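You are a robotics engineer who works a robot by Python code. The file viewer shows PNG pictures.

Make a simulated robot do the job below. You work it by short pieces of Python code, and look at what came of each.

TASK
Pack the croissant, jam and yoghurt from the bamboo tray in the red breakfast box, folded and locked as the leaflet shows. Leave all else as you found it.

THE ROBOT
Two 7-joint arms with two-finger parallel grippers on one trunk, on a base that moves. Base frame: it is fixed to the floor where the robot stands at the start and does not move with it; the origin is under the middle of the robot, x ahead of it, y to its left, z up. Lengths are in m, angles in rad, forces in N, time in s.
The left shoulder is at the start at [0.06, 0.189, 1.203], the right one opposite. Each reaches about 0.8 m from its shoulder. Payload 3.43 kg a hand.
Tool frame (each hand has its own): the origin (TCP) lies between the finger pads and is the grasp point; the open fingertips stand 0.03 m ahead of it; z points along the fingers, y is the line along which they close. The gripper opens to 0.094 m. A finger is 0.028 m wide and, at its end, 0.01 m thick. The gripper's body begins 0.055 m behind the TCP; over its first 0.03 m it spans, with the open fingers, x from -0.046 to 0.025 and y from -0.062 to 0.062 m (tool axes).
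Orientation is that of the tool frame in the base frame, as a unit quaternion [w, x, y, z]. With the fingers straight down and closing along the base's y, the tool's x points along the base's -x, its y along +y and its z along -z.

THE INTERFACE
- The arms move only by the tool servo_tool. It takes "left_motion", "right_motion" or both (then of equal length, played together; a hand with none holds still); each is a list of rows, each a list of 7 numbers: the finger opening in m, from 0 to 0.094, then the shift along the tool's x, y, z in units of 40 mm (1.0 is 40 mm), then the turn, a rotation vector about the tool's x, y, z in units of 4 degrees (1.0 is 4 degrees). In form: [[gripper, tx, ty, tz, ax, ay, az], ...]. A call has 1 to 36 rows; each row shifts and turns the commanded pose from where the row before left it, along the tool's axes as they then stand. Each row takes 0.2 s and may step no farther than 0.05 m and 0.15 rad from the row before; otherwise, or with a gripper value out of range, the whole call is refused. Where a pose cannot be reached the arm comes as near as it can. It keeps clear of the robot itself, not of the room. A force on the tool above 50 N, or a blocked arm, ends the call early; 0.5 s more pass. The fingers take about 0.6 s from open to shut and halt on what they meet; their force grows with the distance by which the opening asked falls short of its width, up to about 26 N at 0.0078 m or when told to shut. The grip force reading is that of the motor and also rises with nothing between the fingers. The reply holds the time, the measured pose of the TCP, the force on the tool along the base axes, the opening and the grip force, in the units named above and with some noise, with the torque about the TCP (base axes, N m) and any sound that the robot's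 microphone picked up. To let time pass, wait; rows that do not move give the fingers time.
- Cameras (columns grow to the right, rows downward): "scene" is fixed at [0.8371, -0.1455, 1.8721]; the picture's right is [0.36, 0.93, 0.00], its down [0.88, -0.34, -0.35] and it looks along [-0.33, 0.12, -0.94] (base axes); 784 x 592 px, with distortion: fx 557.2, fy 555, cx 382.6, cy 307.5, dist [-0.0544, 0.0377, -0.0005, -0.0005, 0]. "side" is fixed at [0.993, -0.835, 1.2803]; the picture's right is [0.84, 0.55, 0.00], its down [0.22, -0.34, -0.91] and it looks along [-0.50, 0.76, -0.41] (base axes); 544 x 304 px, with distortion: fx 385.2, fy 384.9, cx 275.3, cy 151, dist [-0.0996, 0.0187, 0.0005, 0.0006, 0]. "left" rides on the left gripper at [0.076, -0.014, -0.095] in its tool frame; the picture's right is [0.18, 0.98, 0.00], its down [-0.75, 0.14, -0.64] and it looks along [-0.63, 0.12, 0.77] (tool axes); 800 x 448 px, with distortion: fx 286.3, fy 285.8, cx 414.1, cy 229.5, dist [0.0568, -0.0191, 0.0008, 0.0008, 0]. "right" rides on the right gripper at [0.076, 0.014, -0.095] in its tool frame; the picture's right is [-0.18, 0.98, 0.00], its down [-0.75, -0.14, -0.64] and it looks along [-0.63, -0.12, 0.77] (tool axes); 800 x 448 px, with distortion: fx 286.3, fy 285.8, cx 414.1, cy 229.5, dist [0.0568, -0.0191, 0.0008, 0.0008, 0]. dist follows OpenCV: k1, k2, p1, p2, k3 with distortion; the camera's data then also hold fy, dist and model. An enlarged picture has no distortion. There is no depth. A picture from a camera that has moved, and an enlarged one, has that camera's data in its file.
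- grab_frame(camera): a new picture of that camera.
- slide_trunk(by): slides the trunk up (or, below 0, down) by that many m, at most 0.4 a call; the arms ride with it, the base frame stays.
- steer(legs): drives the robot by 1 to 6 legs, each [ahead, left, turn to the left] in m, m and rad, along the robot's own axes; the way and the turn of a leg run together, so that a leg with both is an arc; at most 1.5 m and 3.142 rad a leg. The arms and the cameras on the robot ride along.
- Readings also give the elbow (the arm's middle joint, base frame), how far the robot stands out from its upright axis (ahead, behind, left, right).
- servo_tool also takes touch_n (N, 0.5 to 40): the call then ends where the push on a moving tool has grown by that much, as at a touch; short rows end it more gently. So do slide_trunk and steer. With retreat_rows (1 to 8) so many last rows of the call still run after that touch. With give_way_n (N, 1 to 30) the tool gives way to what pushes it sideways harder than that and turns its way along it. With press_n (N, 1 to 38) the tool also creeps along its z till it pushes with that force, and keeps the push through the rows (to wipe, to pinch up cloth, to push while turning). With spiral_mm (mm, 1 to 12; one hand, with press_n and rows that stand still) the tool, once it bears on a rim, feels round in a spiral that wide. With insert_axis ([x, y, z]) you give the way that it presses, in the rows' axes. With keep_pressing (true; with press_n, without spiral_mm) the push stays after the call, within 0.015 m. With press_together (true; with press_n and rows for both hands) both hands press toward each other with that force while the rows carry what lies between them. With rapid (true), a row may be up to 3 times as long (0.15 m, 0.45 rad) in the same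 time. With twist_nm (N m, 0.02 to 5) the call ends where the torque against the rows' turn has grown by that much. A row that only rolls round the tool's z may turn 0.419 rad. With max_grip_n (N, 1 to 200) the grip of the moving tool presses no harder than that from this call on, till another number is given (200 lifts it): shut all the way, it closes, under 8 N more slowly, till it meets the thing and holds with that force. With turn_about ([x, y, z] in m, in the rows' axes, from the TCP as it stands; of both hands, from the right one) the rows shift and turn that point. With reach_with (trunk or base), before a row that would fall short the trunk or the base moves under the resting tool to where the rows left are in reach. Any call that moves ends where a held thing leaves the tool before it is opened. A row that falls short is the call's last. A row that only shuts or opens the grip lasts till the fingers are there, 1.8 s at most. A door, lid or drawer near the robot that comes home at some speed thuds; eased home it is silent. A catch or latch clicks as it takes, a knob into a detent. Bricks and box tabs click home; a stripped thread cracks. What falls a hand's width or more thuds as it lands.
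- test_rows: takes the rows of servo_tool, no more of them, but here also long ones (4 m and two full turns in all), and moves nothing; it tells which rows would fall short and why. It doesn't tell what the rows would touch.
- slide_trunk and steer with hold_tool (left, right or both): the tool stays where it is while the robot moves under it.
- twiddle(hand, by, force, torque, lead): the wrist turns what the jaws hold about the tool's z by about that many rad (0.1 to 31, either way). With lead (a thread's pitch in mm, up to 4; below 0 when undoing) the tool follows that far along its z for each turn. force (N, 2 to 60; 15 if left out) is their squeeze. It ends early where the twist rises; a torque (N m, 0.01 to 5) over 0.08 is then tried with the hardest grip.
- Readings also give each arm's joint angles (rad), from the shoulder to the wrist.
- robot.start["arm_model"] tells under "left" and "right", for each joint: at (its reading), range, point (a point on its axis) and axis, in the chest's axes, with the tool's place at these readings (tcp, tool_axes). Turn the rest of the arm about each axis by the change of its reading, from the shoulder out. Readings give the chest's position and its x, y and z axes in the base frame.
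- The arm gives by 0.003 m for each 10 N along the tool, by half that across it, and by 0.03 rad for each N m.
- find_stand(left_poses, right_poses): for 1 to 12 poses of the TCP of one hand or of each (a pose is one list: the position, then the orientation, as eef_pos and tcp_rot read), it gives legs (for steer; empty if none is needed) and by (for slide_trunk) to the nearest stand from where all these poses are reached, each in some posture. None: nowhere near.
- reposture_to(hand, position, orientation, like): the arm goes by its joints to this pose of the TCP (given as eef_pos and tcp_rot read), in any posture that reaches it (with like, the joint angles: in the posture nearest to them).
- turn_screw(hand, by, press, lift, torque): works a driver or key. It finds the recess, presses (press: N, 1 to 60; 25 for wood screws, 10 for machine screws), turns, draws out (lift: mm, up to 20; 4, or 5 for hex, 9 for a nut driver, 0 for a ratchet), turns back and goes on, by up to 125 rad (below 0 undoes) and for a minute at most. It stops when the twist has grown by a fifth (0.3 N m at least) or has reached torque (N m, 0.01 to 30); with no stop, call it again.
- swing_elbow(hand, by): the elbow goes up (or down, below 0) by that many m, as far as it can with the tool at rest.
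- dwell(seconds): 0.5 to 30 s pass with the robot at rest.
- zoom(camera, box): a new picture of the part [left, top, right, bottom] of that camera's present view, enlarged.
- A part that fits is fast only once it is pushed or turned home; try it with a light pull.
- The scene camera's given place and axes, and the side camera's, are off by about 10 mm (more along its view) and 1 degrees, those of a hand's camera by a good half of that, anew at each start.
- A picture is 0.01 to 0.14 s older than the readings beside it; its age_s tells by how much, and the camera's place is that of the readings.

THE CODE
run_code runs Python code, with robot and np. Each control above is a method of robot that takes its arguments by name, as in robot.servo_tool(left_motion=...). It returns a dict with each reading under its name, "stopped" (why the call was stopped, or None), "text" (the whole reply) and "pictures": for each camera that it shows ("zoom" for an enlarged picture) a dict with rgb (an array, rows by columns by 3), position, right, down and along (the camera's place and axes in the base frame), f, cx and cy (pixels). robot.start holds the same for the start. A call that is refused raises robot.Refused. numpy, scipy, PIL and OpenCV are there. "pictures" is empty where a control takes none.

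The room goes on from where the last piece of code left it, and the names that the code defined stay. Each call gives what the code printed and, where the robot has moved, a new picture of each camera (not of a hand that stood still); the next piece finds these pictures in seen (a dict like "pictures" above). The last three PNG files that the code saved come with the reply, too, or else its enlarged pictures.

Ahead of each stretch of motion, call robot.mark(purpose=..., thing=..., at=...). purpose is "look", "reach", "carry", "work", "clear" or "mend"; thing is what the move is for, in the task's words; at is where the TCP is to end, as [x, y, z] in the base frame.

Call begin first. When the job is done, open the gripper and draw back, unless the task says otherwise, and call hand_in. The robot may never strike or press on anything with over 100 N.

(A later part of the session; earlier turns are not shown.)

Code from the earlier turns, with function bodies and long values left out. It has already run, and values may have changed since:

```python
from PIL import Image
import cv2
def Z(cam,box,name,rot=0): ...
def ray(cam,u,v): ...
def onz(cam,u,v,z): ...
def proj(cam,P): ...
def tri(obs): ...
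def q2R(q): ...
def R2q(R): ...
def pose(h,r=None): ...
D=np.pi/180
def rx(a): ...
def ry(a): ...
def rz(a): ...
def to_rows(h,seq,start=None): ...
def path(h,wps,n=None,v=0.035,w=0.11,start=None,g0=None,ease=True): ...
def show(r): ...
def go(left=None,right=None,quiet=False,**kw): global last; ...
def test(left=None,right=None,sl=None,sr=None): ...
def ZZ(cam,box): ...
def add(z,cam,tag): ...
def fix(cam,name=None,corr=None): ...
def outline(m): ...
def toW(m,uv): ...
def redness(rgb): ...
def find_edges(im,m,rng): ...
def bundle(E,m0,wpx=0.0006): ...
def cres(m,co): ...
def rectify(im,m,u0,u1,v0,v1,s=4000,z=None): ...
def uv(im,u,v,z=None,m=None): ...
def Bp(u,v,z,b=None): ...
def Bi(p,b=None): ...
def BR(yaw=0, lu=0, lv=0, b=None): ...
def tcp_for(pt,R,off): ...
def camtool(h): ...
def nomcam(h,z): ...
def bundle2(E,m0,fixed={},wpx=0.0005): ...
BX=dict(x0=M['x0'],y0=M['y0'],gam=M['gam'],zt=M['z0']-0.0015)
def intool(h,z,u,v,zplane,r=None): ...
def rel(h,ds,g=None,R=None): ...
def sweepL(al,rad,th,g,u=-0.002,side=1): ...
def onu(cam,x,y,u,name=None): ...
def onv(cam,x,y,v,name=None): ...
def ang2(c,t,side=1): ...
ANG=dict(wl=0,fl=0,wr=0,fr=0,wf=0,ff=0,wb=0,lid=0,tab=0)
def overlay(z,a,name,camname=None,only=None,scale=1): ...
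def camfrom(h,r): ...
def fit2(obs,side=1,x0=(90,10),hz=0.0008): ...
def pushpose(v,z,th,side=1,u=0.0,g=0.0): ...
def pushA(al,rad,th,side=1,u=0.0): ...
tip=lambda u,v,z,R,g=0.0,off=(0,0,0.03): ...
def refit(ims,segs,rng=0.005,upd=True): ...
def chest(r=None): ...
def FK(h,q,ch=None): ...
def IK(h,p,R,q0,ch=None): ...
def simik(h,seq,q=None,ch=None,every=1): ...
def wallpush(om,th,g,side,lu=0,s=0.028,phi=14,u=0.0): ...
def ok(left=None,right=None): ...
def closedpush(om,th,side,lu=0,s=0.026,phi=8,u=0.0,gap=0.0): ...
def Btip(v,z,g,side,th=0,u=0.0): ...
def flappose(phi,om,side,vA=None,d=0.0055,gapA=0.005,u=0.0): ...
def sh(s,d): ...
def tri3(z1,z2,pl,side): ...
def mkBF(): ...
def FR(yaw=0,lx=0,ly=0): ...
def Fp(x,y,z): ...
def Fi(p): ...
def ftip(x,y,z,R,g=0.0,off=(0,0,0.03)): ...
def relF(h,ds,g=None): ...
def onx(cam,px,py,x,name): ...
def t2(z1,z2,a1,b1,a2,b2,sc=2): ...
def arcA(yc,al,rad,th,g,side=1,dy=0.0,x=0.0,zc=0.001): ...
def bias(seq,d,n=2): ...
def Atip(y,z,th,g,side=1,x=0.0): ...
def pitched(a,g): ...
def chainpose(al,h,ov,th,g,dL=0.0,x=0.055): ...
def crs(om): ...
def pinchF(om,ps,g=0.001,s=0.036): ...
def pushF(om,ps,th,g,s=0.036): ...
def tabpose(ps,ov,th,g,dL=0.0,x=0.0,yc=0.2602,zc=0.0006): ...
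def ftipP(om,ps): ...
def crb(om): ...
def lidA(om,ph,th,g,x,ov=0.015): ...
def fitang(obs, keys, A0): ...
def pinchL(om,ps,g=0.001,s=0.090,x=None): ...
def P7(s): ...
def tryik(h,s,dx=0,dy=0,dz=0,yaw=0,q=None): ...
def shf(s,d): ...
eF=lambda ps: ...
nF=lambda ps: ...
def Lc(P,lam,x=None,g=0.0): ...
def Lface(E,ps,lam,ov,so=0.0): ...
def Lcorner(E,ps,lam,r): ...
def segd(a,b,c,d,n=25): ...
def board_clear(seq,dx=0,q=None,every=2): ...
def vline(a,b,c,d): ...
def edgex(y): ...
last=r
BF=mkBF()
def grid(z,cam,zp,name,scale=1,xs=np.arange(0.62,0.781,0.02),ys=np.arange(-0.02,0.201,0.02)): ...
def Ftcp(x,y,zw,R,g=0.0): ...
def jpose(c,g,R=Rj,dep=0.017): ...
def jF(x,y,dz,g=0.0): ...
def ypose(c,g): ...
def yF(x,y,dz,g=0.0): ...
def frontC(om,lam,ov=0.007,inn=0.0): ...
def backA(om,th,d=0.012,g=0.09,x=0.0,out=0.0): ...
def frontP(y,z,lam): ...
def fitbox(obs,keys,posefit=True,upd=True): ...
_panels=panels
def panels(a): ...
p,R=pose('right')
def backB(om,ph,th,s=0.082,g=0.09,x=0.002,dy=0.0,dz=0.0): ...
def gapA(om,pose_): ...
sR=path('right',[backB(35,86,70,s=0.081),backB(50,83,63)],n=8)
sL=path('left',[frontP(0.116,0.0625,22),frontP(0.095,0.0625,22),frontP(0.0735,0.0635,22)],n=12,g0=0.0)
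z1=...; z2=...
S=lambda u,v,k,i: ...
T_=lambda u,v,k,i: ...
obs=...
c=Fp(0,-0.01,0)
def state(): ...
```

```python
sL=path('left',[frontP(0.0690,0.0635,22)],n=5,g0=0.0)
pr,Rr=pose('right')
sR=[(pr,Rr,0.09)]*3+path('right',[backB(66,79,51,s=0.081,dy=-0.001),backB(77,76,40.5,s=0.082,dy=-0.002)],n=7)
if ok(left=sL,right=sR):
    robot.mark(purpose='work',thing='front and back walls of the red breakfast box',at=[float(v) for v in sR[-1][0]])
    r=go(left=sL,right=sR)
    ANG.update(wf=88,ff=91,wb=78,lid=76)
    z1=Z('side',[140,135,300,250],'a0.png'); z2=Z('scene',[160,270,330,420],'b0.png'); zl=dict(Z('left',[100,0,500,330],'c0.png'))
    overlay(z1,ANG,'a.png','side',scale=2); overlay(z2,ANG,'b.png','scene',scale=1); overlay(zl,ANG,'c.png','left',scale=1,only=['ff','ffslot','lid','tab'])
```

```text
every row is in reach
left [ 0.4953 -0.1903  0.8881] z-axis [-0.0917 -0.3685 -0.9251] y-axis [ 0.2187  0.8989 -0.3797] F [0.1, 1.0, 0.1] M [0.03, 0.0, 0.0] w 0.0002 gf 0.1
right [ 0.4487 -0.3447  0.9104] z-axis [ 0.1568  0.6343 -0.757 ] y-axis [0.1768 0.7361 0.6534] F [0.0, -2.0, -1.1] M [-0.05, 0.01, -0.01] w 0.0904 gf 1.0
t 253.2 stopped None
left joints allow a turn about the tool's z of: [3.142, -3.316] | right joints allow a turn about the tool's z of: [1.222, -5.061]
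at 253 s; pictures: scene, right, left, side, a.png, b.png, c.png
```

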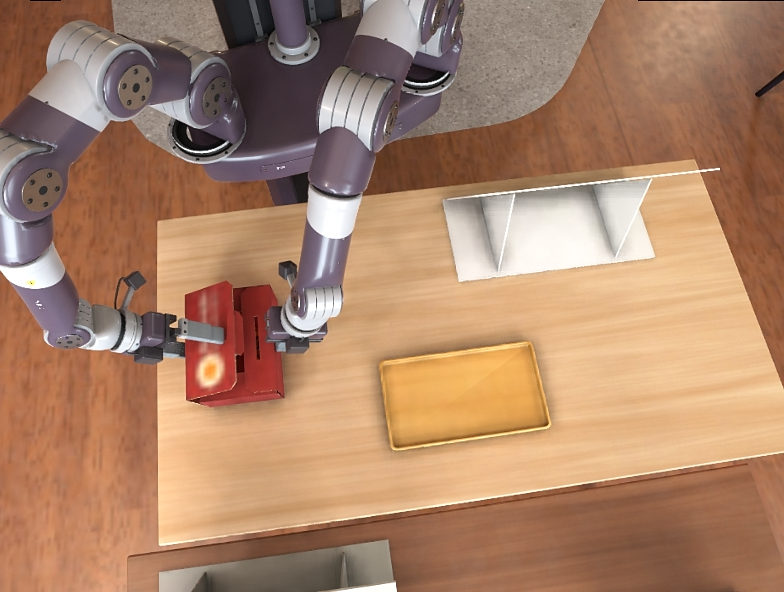

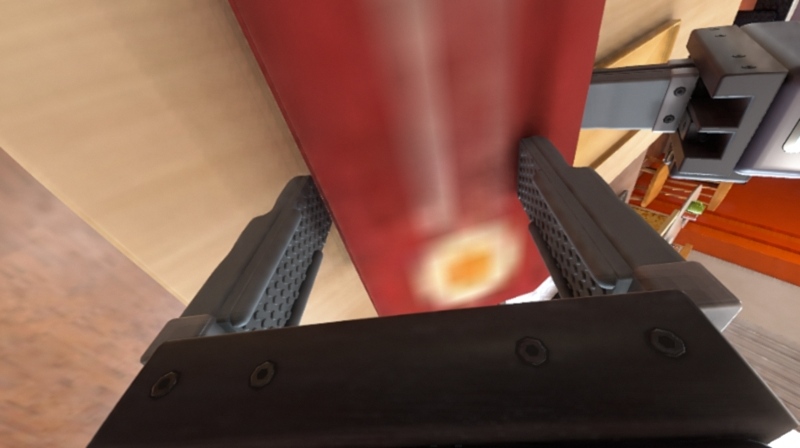

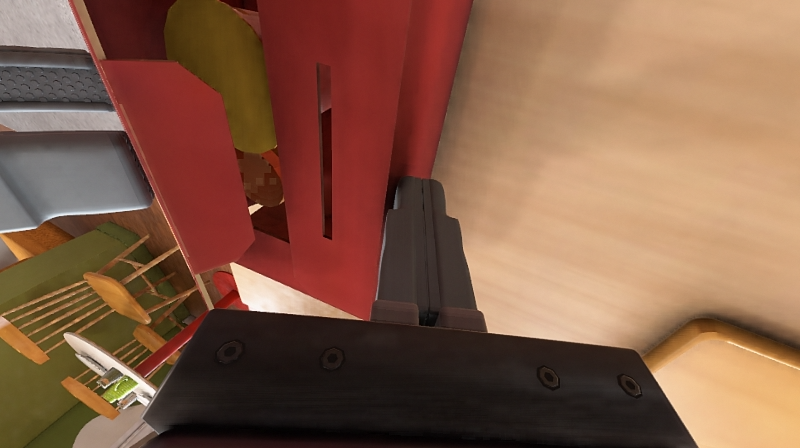

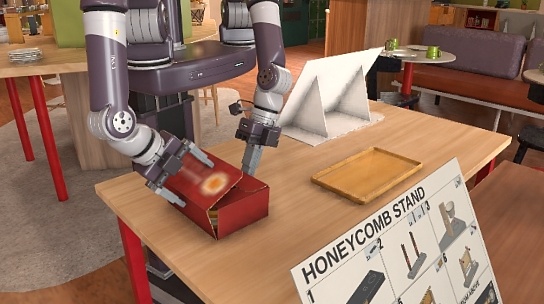

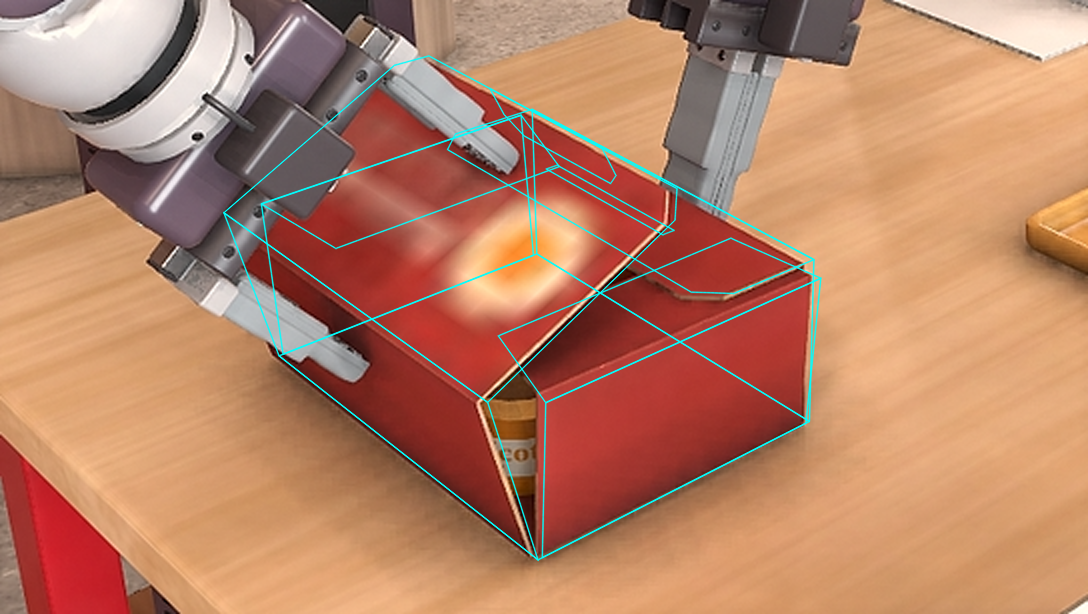

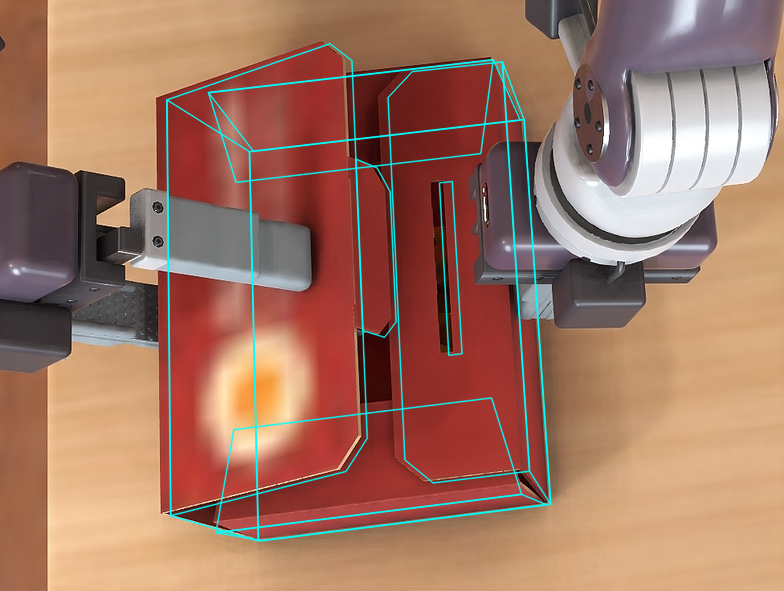

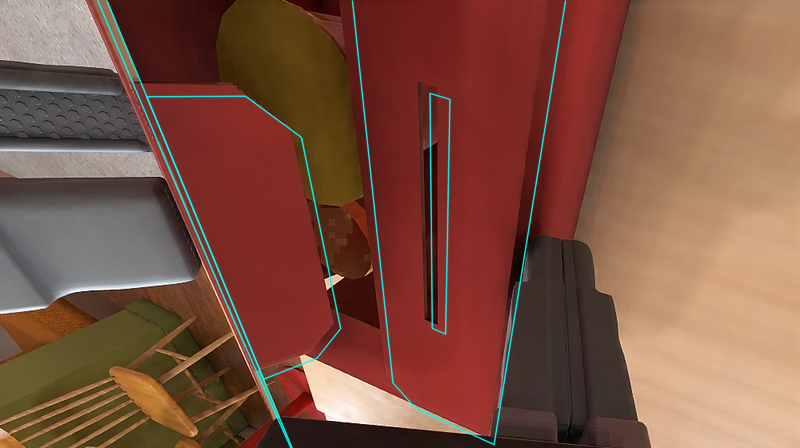

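```python
zs=dict(Z('scene',[215,295,285,375],'a.png'))
Image.fromarray(cv2.resize(zl['rgb'],None,fx=1.5,fy=1.5,interpolation=cv2.INTER_CUBIC)).save('b.png')
Image.fromarray(z2['rgb']).save('c.png')
```

```text
at 253 s; pictures: a.png, b.png, c.png
```

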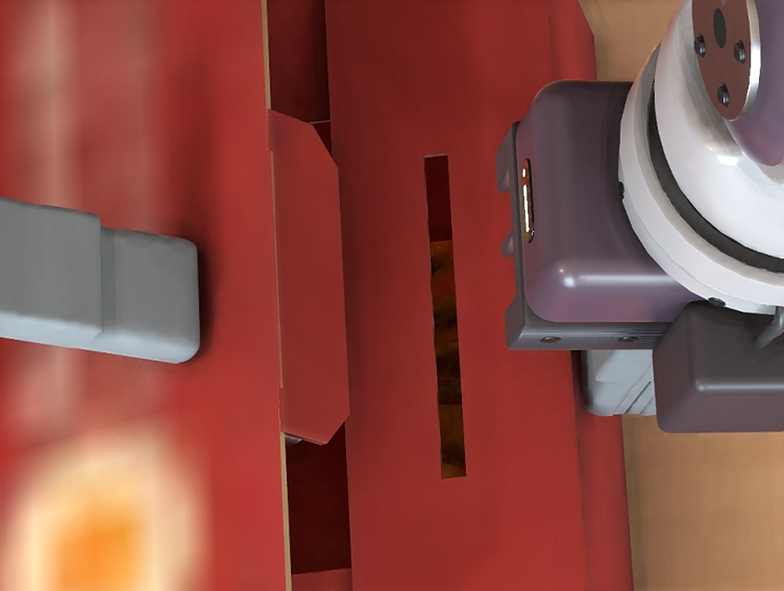

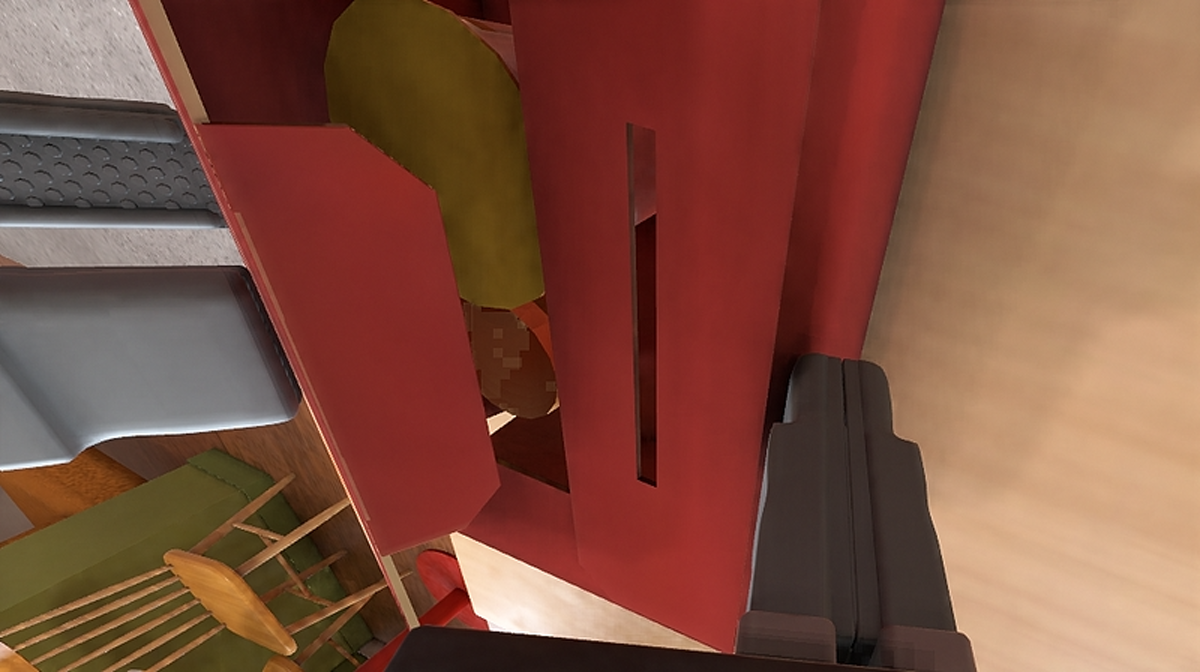

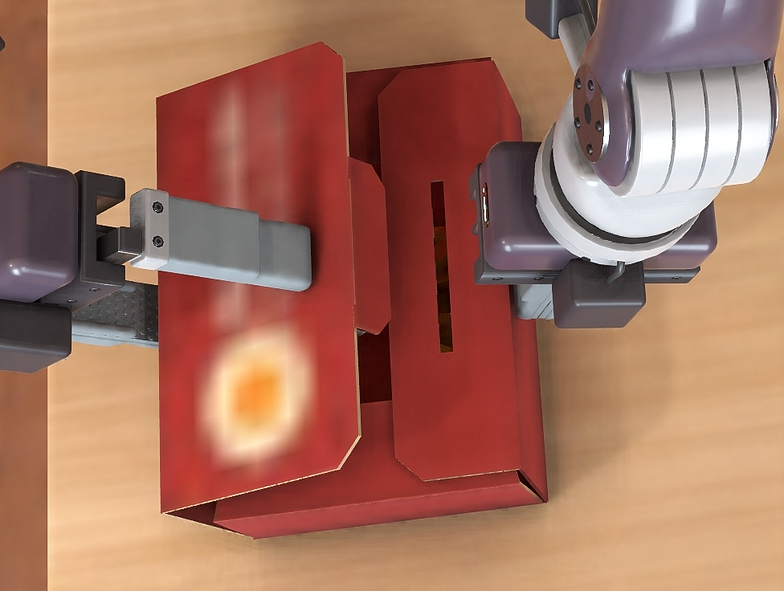

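```python
def t3(zs,zl,a,b,c,d,sc=1.5):
    p,e=tri([(fix(zs,'scene'),a,b),(fix(zl,'left'),(c+.5)/sc-.5,(d+.5)/sc-.5)]); return Fi(p).round(4),np.round(e,4)
for nm,v in dict(slot_nb=(424,155,627,122),slot_nf=(447,154,655,129),slot_fb=(442,479,637,478),slot_ff=(466,476,657,487),tab_n=(337,168,436,192),tab_f=(349,415,500,485),tabc_n=(269,109,200,124),tabc_f=(281,432,381,555)).items(): print(nm,t3(zs,zl,*v))
S=lambda u,v,k,i:(z2,'scene',u,v,k,i); T_=lambda u,v,k,i:(z1,'side',u,v,k,i); S2=lambda u,v,k,i:(zs,'scene',u,v,k,i)
obs=[S(519,471,'wf',2),S(493,60,'wf',1),S(161,513,'wb',2),S(157,97,'wb',1),S(215,525,'wl',2),S(519,485,'wl',1),S(547,503,'base',1),S(254,540,'base',2),
     S(395,459,'ff',3),S(422,481,'ff',4),S(378,95,'ff',2),S(321,42,'lid',1),S(340,469,'lid',4),S(360,436,'lid',3),S2(349,415,'tab',3),S2(337,168,'tab',2),S2(424,155,'ffslot',1),S2(447,154,'ffslot',0),S2(442,479,'ffslot',2),S2(466,476,'ffslot',3),
     T_(480,402,'wb',2),T_(535,559,'base',2),T_(805,424,'base',1),T_(539,394,'wl',2),T_(667,187,'lid',3),T_(666,224,'lid',4),T_(720,299,'ff',4)]
fitbox(obs,['wl','wf','ff','wb','lid','tab']); state()
```

```text
slot_nb (array([-0.0436,  0.0356,  0.0786]), array([0.0001, 0.0001]))
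slot_nf (array([-0.0436,  0.041 ,  0.0779]), array([0.0003, 0.0003]))
slot_fb (array([0.0402, 0.0356, 0.0782]), array([0.0002, 0.0002]))
slot_ff (array([0.0402, 0.0416, 0.0782]), array([0., 0.]))
tab_n (array([-0.0326,  0.0199,  0.106 ]), array([0., 0.]))
tab_f (array([0.0297, 0.0199, 0.1058]), array([0.0001, 0.0001]))
tabc_n (array([-0.0415,  0.009 ,  0.1275]), array([0., 0.]))
tabc_f (array([0.0384, 0.0088, 0.1276]), array([0.0001, 0.0001]))
shift F mm [-1.3 -1.1  0. ] dgam 0.09 {'wl': np.float64(84.7), 'wf': np.float64(90.5), 'ff': np.float64(90.0), 'wb': np.float64(76.4), 'lid': np.float64(77.5), 'tab': np.float64(89.2)} res mm [ 0.2 -0.9 -0.4 -0.1  1.1  0.3  1.2  0.7 -0.9 -0.3 -0.3  0.3  0.5 -0.9  0.9 -0.8  0.2 -0.3  0.6  0.1  0.2  0.8  0.4 -0.1 -0.8  0.1 -0.3 -0.  -0.  -0.1  0.1
  0.4 -0.5  0.3 -0.2 -0.2 -0.5  0.3 -0.4  0.3 -0.6  1.1 -0.5  0.   0.1 -1.5 -0.6  1.6  0.3  1.2 -0.1 -0.8  1.2 -0.5]
left corner [0.0113 0.07   0.0638]
A [ 0.0028 -0.085   0.0579] B [ 0.0026 -0.0166  0.1169] gapA (np.float64(0.0002), np.float64(0.059))
B on lid s,gap 0.0817 0.0016
tab tip [-0.031   0.021   0.1059] slot [-0.042   0.0424  0.0788] [-0.042   0.0364  0.0787]
at 253 s; pictures: none, as the robot has not moved
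```

```python
from scipy.optimize import brentq
def backS(om,ph,s=0.0817,off=0.0016,gap=0.0,x=0.0027):
    n=nF(om+ph)*off
    f=lambda th:(Fi((lambda q:q[0]+q[1]@[0,-0.045,0.03])(backB(om,ph,th,s,dy=n[0],dz=n[1],x=x)))[1:]-[-0.07,0.0008])@nF(om)-0.001-gap
    th=brentq(f,91-om,140-om); return backB(om,ph,th,s,dy=n[0],dz=n[1],x=x)
sR=path('right',[backS(82,77.5),backS(87.2,77.8)],n=6)
print([np.degrees(np.arccos(-q[1][2,2])).round(1) for q in sR])
if ok(right=sR):
    robot.mark(purpose='work',thing='back wall and lid of the red breakfast box',at=[float(v) for v in sR[-1][0]])
    r=go(right=sR)
    zs=dict(Z('scene',[215,295,285,375],'a.png')); zl=dict(Z('left',[100,0,500,330],'b.png'))
    Image.fromarray(cv2.resize(zl['rgb'],None,fx=1.5,fy=1.5,interpolation=cv2.INTER_CUBIC)).save('b.png')
    ANG.update(wb=87.2,lid=77.8); z1=Z('side',[140,135,300,250],'c.png'); overlay(z1,ANG,'c.png','side',scale=2)
```

```text
[np.float64(39.9), np.float64(37.9), np.float64(35.2), np.float64(32.6), np.float64(30.6), np.float64(29.6)]
every row is in reach
left [ 0.4952 -0.1903  0.8882] z-axis [-0.0917 -0.3685 -0.9251] y-axis [ 0.2187  0.8989 -0.3797] F [1.5, 1.0, 0.7] M [0.03, 0.03, -0.04] w 0.0002 gf 0.0
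right [ 0.4511 -0.3255  0.9086] z-axis [ 0.121   0.4854 -0.8659] y-axis [0.206  0.841  0.5002] F [-1.1, -1.2, 0.2] M [-0.07, 0.04, -0.02] w 0.0904 gf 0.7
t 254.7 stopped None
right joints allow a turn about the tool's z of: [1.222, -5.236]
at 255 s; pictures: scene, right, side, a.png, b.png, c.png
```

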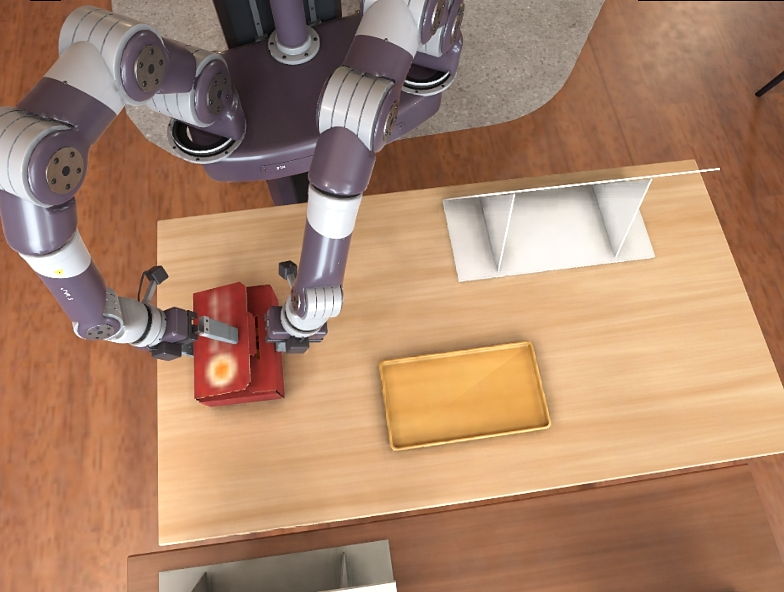

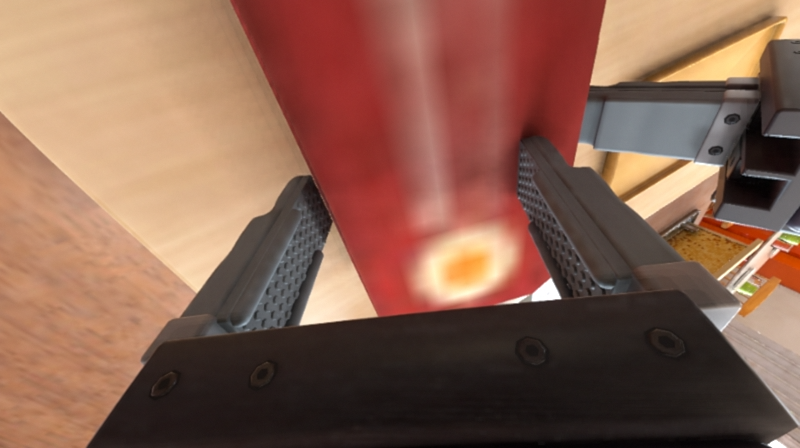

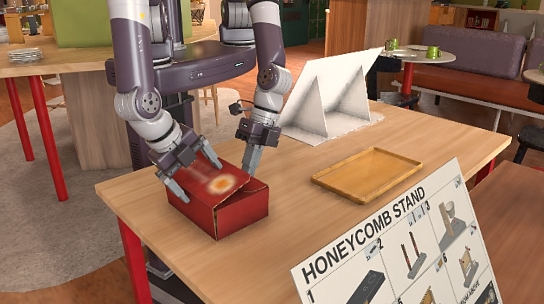

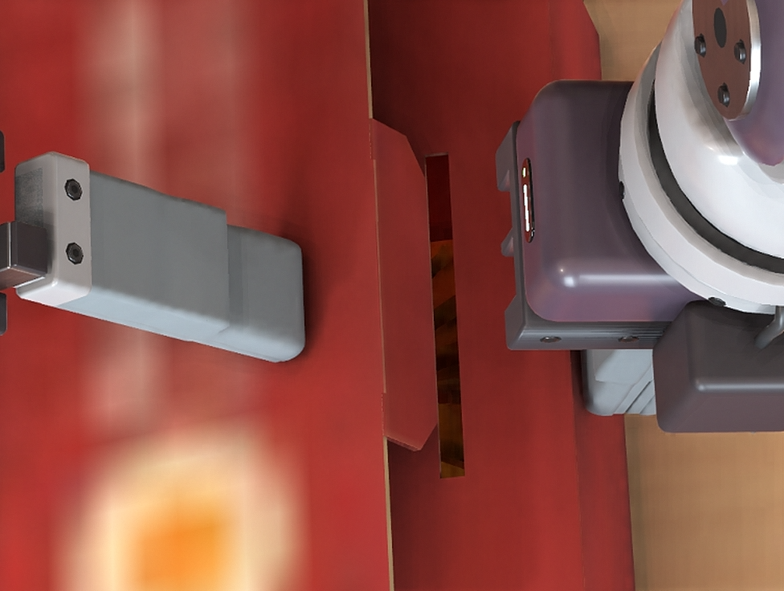

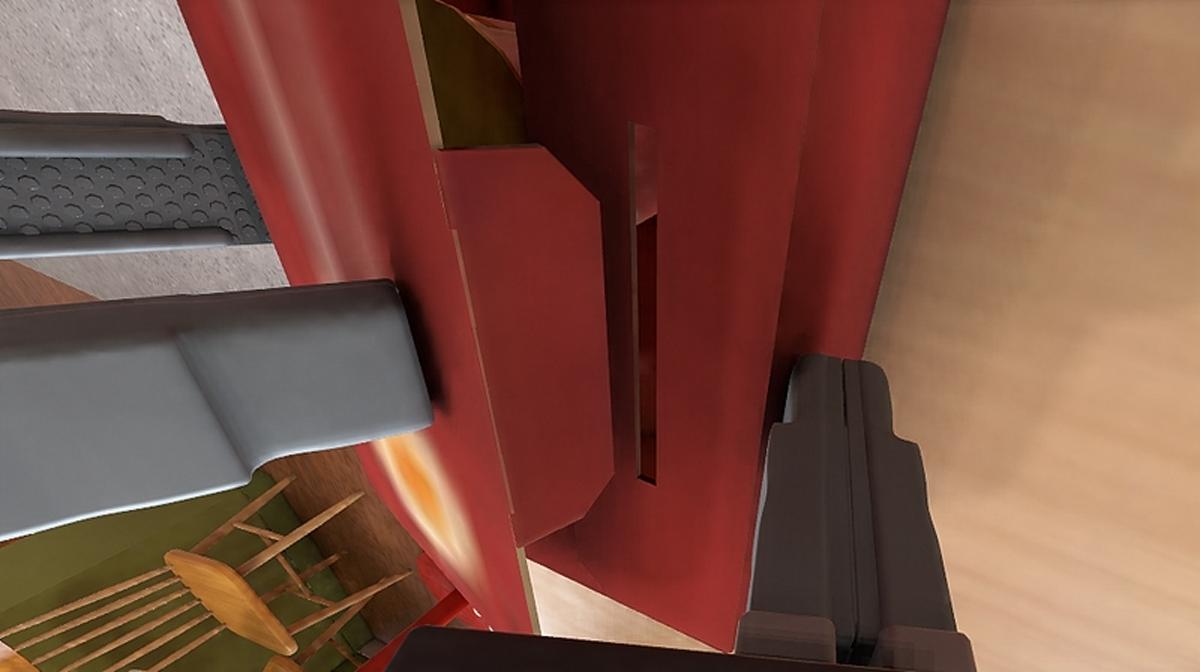

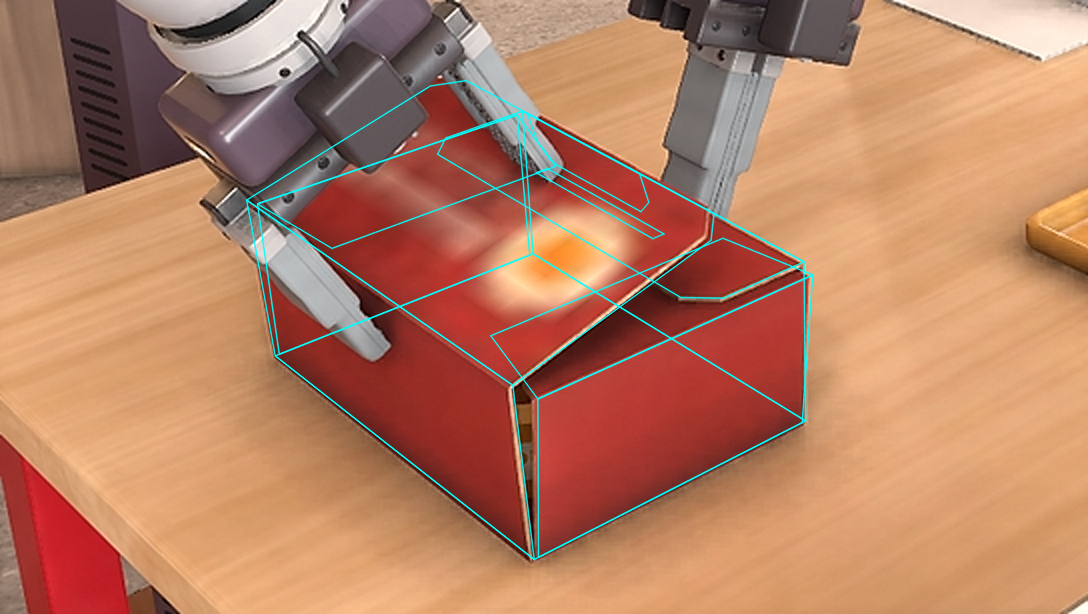

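```python
for nm,v in dict(slot_nb=(425,154,628,121),slot_nf=(448,153,656,128),slot_fb=(441,478,637,476),slot_ff=(465,475,657,485),tab_n=(425,177,600,203),tab_f=(437,424,614,474),tabc_n=(370,118,436,149),tabc_f=(384,437,516,547)).items(): print(nm,t3(zs,zl,*v))
state()
```

```text
slot_nb (array([-0.0426,  0.037 ,  0.0786]), array([0.0002, 0.0002]))
slot_nf (array([-0.0425,  0.0424,  0.0779]), array([0.0004, 0.0004]))
slot_fb (array([0.0411, 0.0363, 0.0778]), array([0.0002, 0.0002]))
slot_ff (array([0.0412, 0.0423, 0.0778]), array([0.0001, 0.0001]))
tab_n (array([-0.0319,  0.0392,  0.0905]), array([0.0002, 0.0002]))
tab_f (array([0.0309, 0.0384, 0.0895]), array([0.0001, 0.0001]))
tabc_n (array([-0.0407,  0.0308,  0.1125]), array([0., 0.]))
tabc_f (array([0.0394, 0.0302, 0.1127]), array([0.0002, 0.0002]))
left corner [0.0112 0.07   0.0639]
A [ 0.0004 -0.0753  0.0597] B [0.0005 0.003  0.1049] gapA (np.float64(0.0014), np.float64(0.0591))
B on lid s,gap 0.0805 0.0025
tab tip [-0.031   0.039   0.0863] slot [-0.042   0.0424  0.0788] [-0.042   0.0364  0.0787]
at 255 s; pictures: none, as the robot has not moved
```

```python
bs=lambda om,al,gap=0.0005:backS(om,180-al-om,s=0.0824,off=0.0004,gap=gap,x=0.0005)
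sR=path('right',[bs(86.6,13.0),bs(86.9,10.4),bs(87.9,6.8)],n=6,ease=False)
print([Fi(q[0]+q[1]@[0,0.045,0.03]).round(4) for q in sR])
if ok(right=sR):
    robot.mark(purpose='work',thing='tab into the slot of the red breakfast box',at=[float(v) for v in sR[-1][0]])
    r=go(right=sR,touch_n=5)
    zs=dict(Z('scene',[215,295,285,375],'a.png')); zl=dict(Z('left',[100,0,500,330],'b.png'))
    Image.fromarray(cv2.resize(zl['rgb'],None,fx=1.5,fy=1.5,interpolation=cv2.INTER_CUBIC)).save('b.png')
```

```text
[array([0.0005, 0.0038, 0.1035]), array([0.0005, 0.0047, 0.1018]), array([0.0005, 0.0055, 0.1   ]), array([0.0005, 0.0062, 0.0978]), array([0.0005, 0.0072, 0.0951]), array([0.0005, 0.0087, 0.0919])]
every row is in reach
left [ 0.4952 -0.1903  0.8882] z-axis [-0.0917 -0.3685 -0.9251] y-axis [ 0.2187  0.8989 -0.3797] F [0.1, 1.5, -0.8] M [0.03, 0.01, 0.03] w 0.0002 gf 0.1
right [ 0.4542 -0.3187  0.9007] z-axis [ 0.0914  0.3894 -0.9165] y-axis [0.2143 0.8911 0.4   ] F [-2.3, -0.5, -0.4] M [-0.06, 0.12, -0.05] w 0.0904 gf 0.8
t 256.5 stopped None
right joints allow a turn about the tool's z of: [1.222, -5.236]
at 257 s; pictures: scene, right, side, a.png, b.png
```

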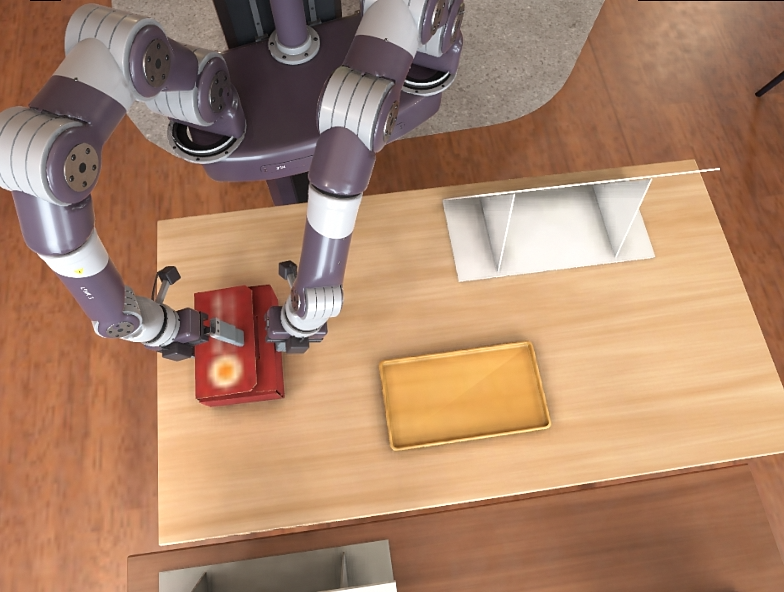

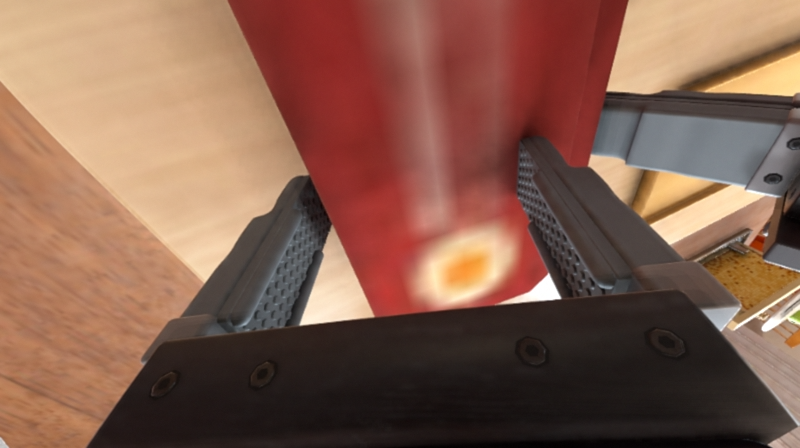

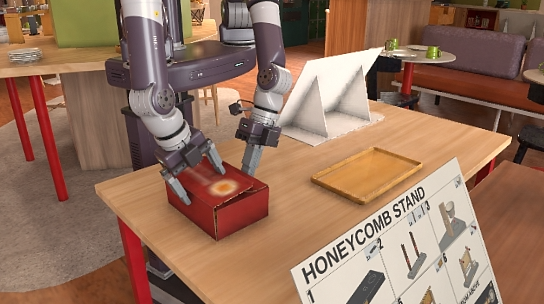

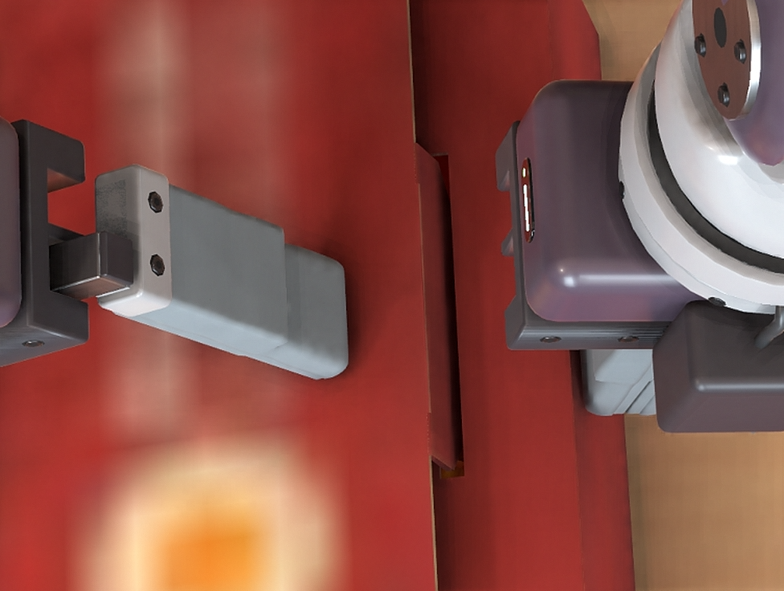

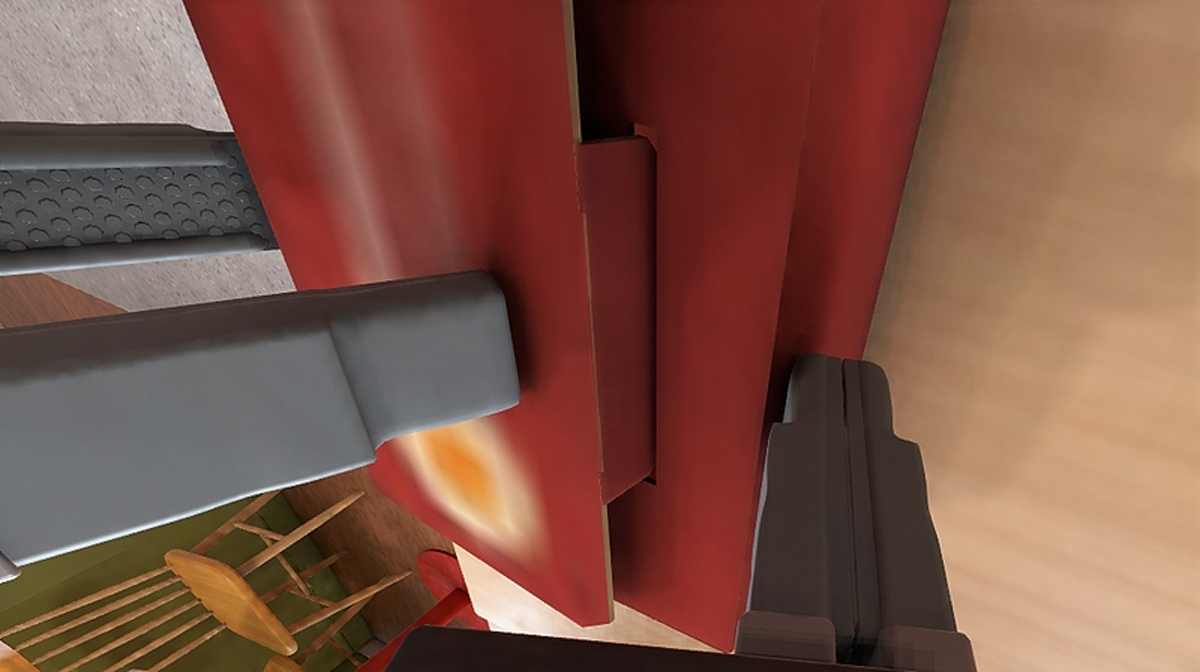

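```python
sR=path('right',[bs(88.7,3.5),bs(89.5,0.5),bs(89.7,-1.5),bs(89.7,-3.5)],n=9,ease=False)
print([Fi(q[0]+q[1]@[0,0.045,0.03]).round(4) for q in sR[::2]])
if ok(right=sR):
    robot.mark(purpose='work',thing='tab into the slot of the red breakfast box',at=[float(v) for v in sR[-3][0]])
    r=go(right=sR,touch_n=7)
    print(r['text'].split('chest axes')[1])
    state()
    zs=dict(Z('scene',[185,275,305,415],'a.png')); zl=dict(Z('left',[100,0,500,330],'b.png'))
    ANG.update(wb=89.7,lid=90.3); z1=Z('side',[150,150,290,250],'c.png'); Image.fromarray(cv2.resize(z1['rgb'],None,fx=2,fy=2,interpolation=cv2.INTER_CUBIC)).save('c.png')
```

```text
[array([0.0009, 0.0098, 0.0893]), array([0.0005, 0.0108, 0.0858]), array([0.0005, 0.0118, 0.0822]), array([0.0005, 0.012 , 0.0797]), array([0.0005, 0.0119, 0.0772])]
every row is in reach
left [ 0.4952 -0.1903  0.8882] z-axis [-0.0917 -0.3685 -0.9251] y-axis [ 0.2187  0.8989 -0.3797] F [0.9, 0.7, 0.1] M [0.03, 0.0, -0.04] w 0.0002 gf 0.1
right [ 0.4534 -0.3145  0.8937] z-axis [ 0.085   0.3654 -0.927 ] y-axis [0.2181 0.9009 0.3751] F [0.6, 0.3, 1.8] M [0.04, -0.01, 0.0] w 0.0898 gf 0.3
t 258.9 stopped stopped in row 9 (right hand): the force on the tool changed by as much as was asked; the commanded pose now lies on the row's line, as far along as the tool got
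right joints allow a turn about the tool's z of: [1.222, -5.236] | heard: click, click | stopped in row 9 (right hand): the force on the tool changed by as much as was asked; the commanded pose now lies on the row's line, as far along as the tool got
: [[1.0, 0.0014, -0.0014], [-0.0014, 1.0, 0.0014], [0.0015, -0.0014, 1.0]]
heard: click, click
stopped in row 9 (right hand): the force on the tool changed by as much as was asked; the commanded pose now lies on the row's line, as far along as the tool got
left corner [0.0112 0.07   0.0639]
A [-0.0001 -0.0703  0.0487] B [-0.0001  0.0129  0.0824] gapA (np.float64(-0.003), np.float64(0.0479))
B on lid s,gap 0.0843 -0.0218
tab tip [-0.031   0.039   0.0863] slot [-0.042   0.0424  0.0788] [-0.042   0.0364  0.0787]
at 259 s; pictures: scene, right, side, a.png, b.png, c.png
```

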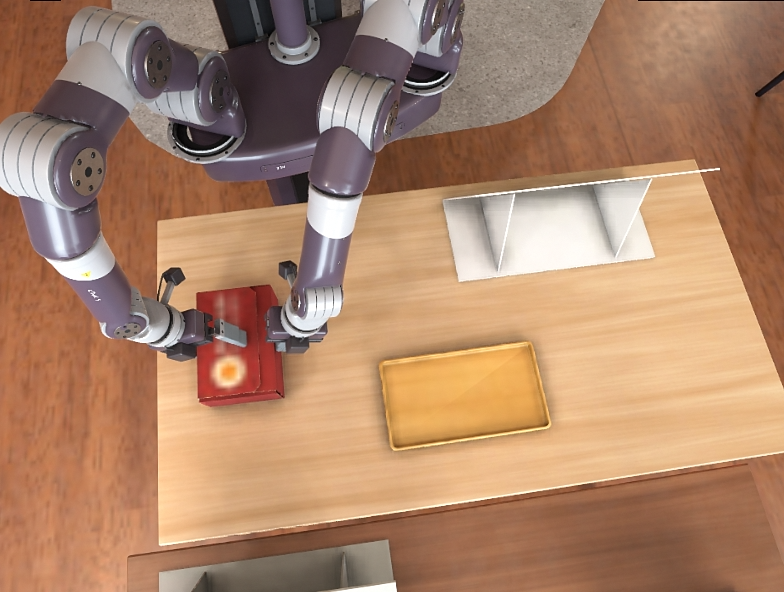

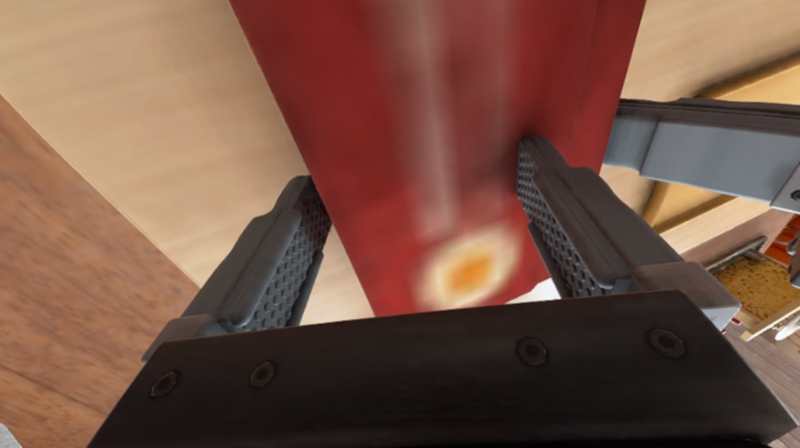

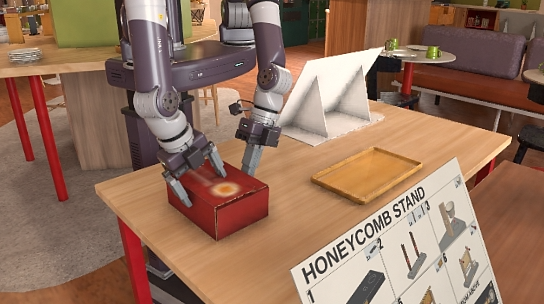

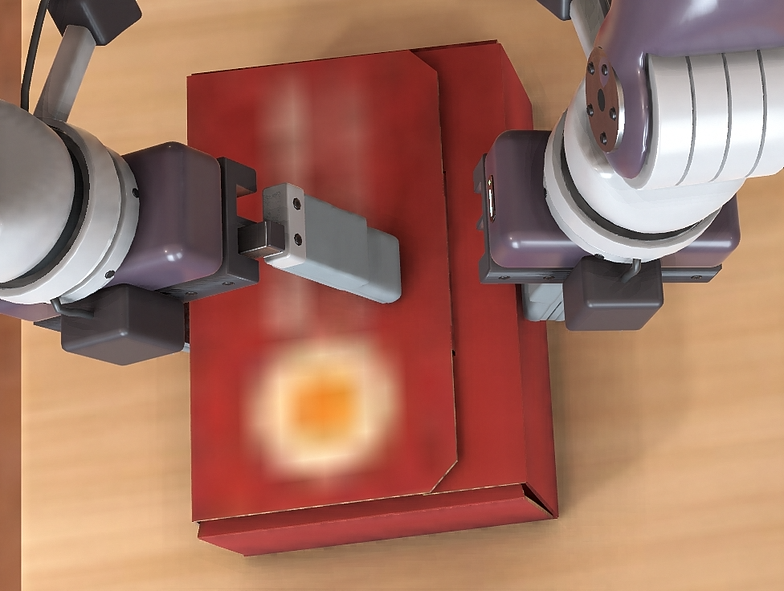

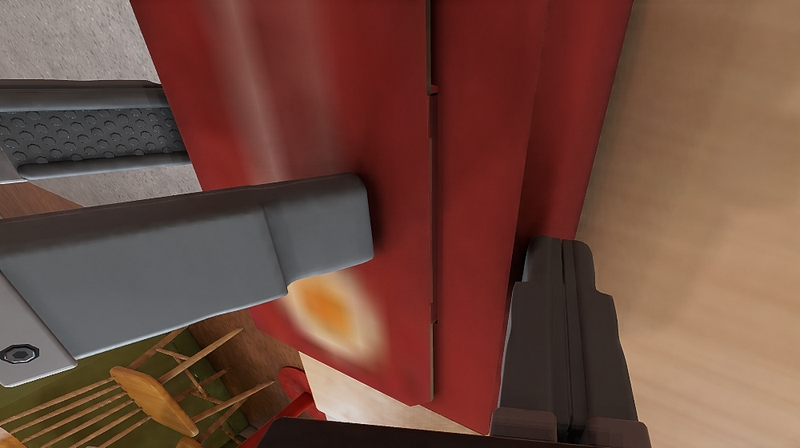

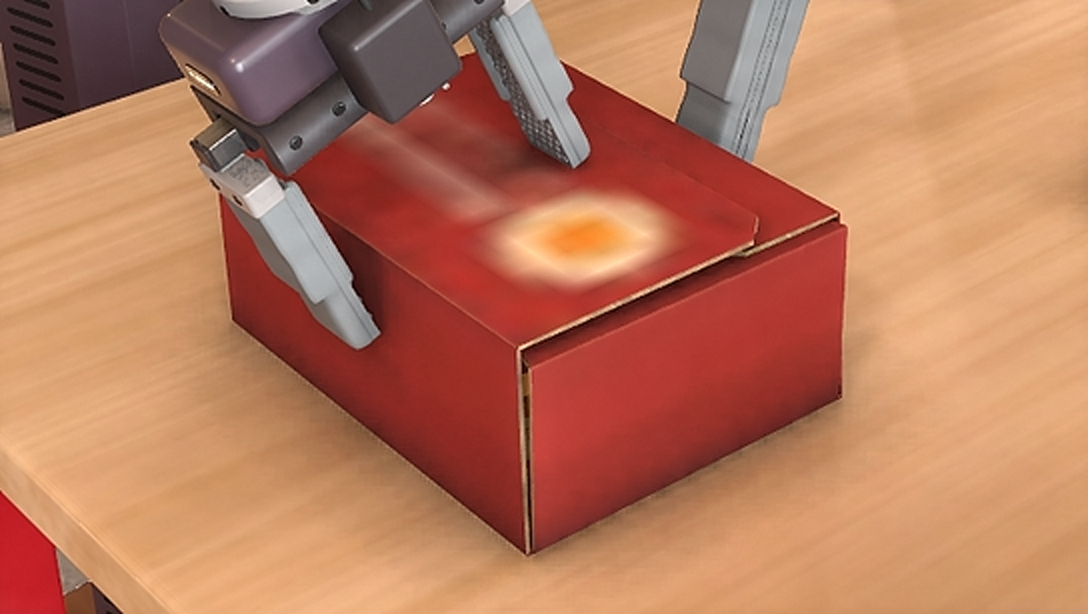

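```python
sR=path('right',[Atip(0.0725,0.054,25,0.09,-1,x=0.0),Atip(0.0735,0.058,26,0.09,-1,x=0.0)],n=4,ease=False)
sR+=[sR[-1]]*2
print([Fi(q[0]+q[1]@[0,0.045,0.03]).round(4) for q in sR[:4]])
if ok(right=sR):
    robot.mark(purpose='clear',thing='lid of the red breakfast box',at=[float(v) for v in sR[-1][0]])
    r=go(right=sR)
    zl=dict(Z('left',[100,0,500,330],'b.png'))
    z1=Z('side',[150,150,290,250],'c.png'); Image.fromarray(cv2.resize(z1['rgb'],None,fx=2,fy=2,interpolation=cv2.INTER_CUBIC)).save('c.png')
```

```text
[array([-0.0001,  0.0112,  0.0863]), array([-0.    ,  0.0096,  0.0903]), array([-0.    ,  0.0084,  0.094 ]), array([0.    , 0.0074, 0.0975])]
every row is in reach
left [ 0.4952 -0.1904  0.8882] z-axis [-0.0917 -0.3685 -0.9251] y-axis [ 0.2187  0.8989 -0.3797] F [0.1, 0.9, 0.0] M [0.03, 0.0, 0.06] w 0.0002 gf 0.1
right [ 0.4538 -0.3203  0.9043] z-axis [ 0.1063  0.4173 -0.9025] y-axis [0.2181 0.8757 0.4307] F [0.3, 0.7, 0.8] M [-0.02, -0.03, 0.01] w 0.0897 gf 0.1
t 260.1 stopped None
right joints allow a turn about the tool's z of: [1.222, -5.236]
at 260 s; pictures: scene, right, side, b.png, c.png
```

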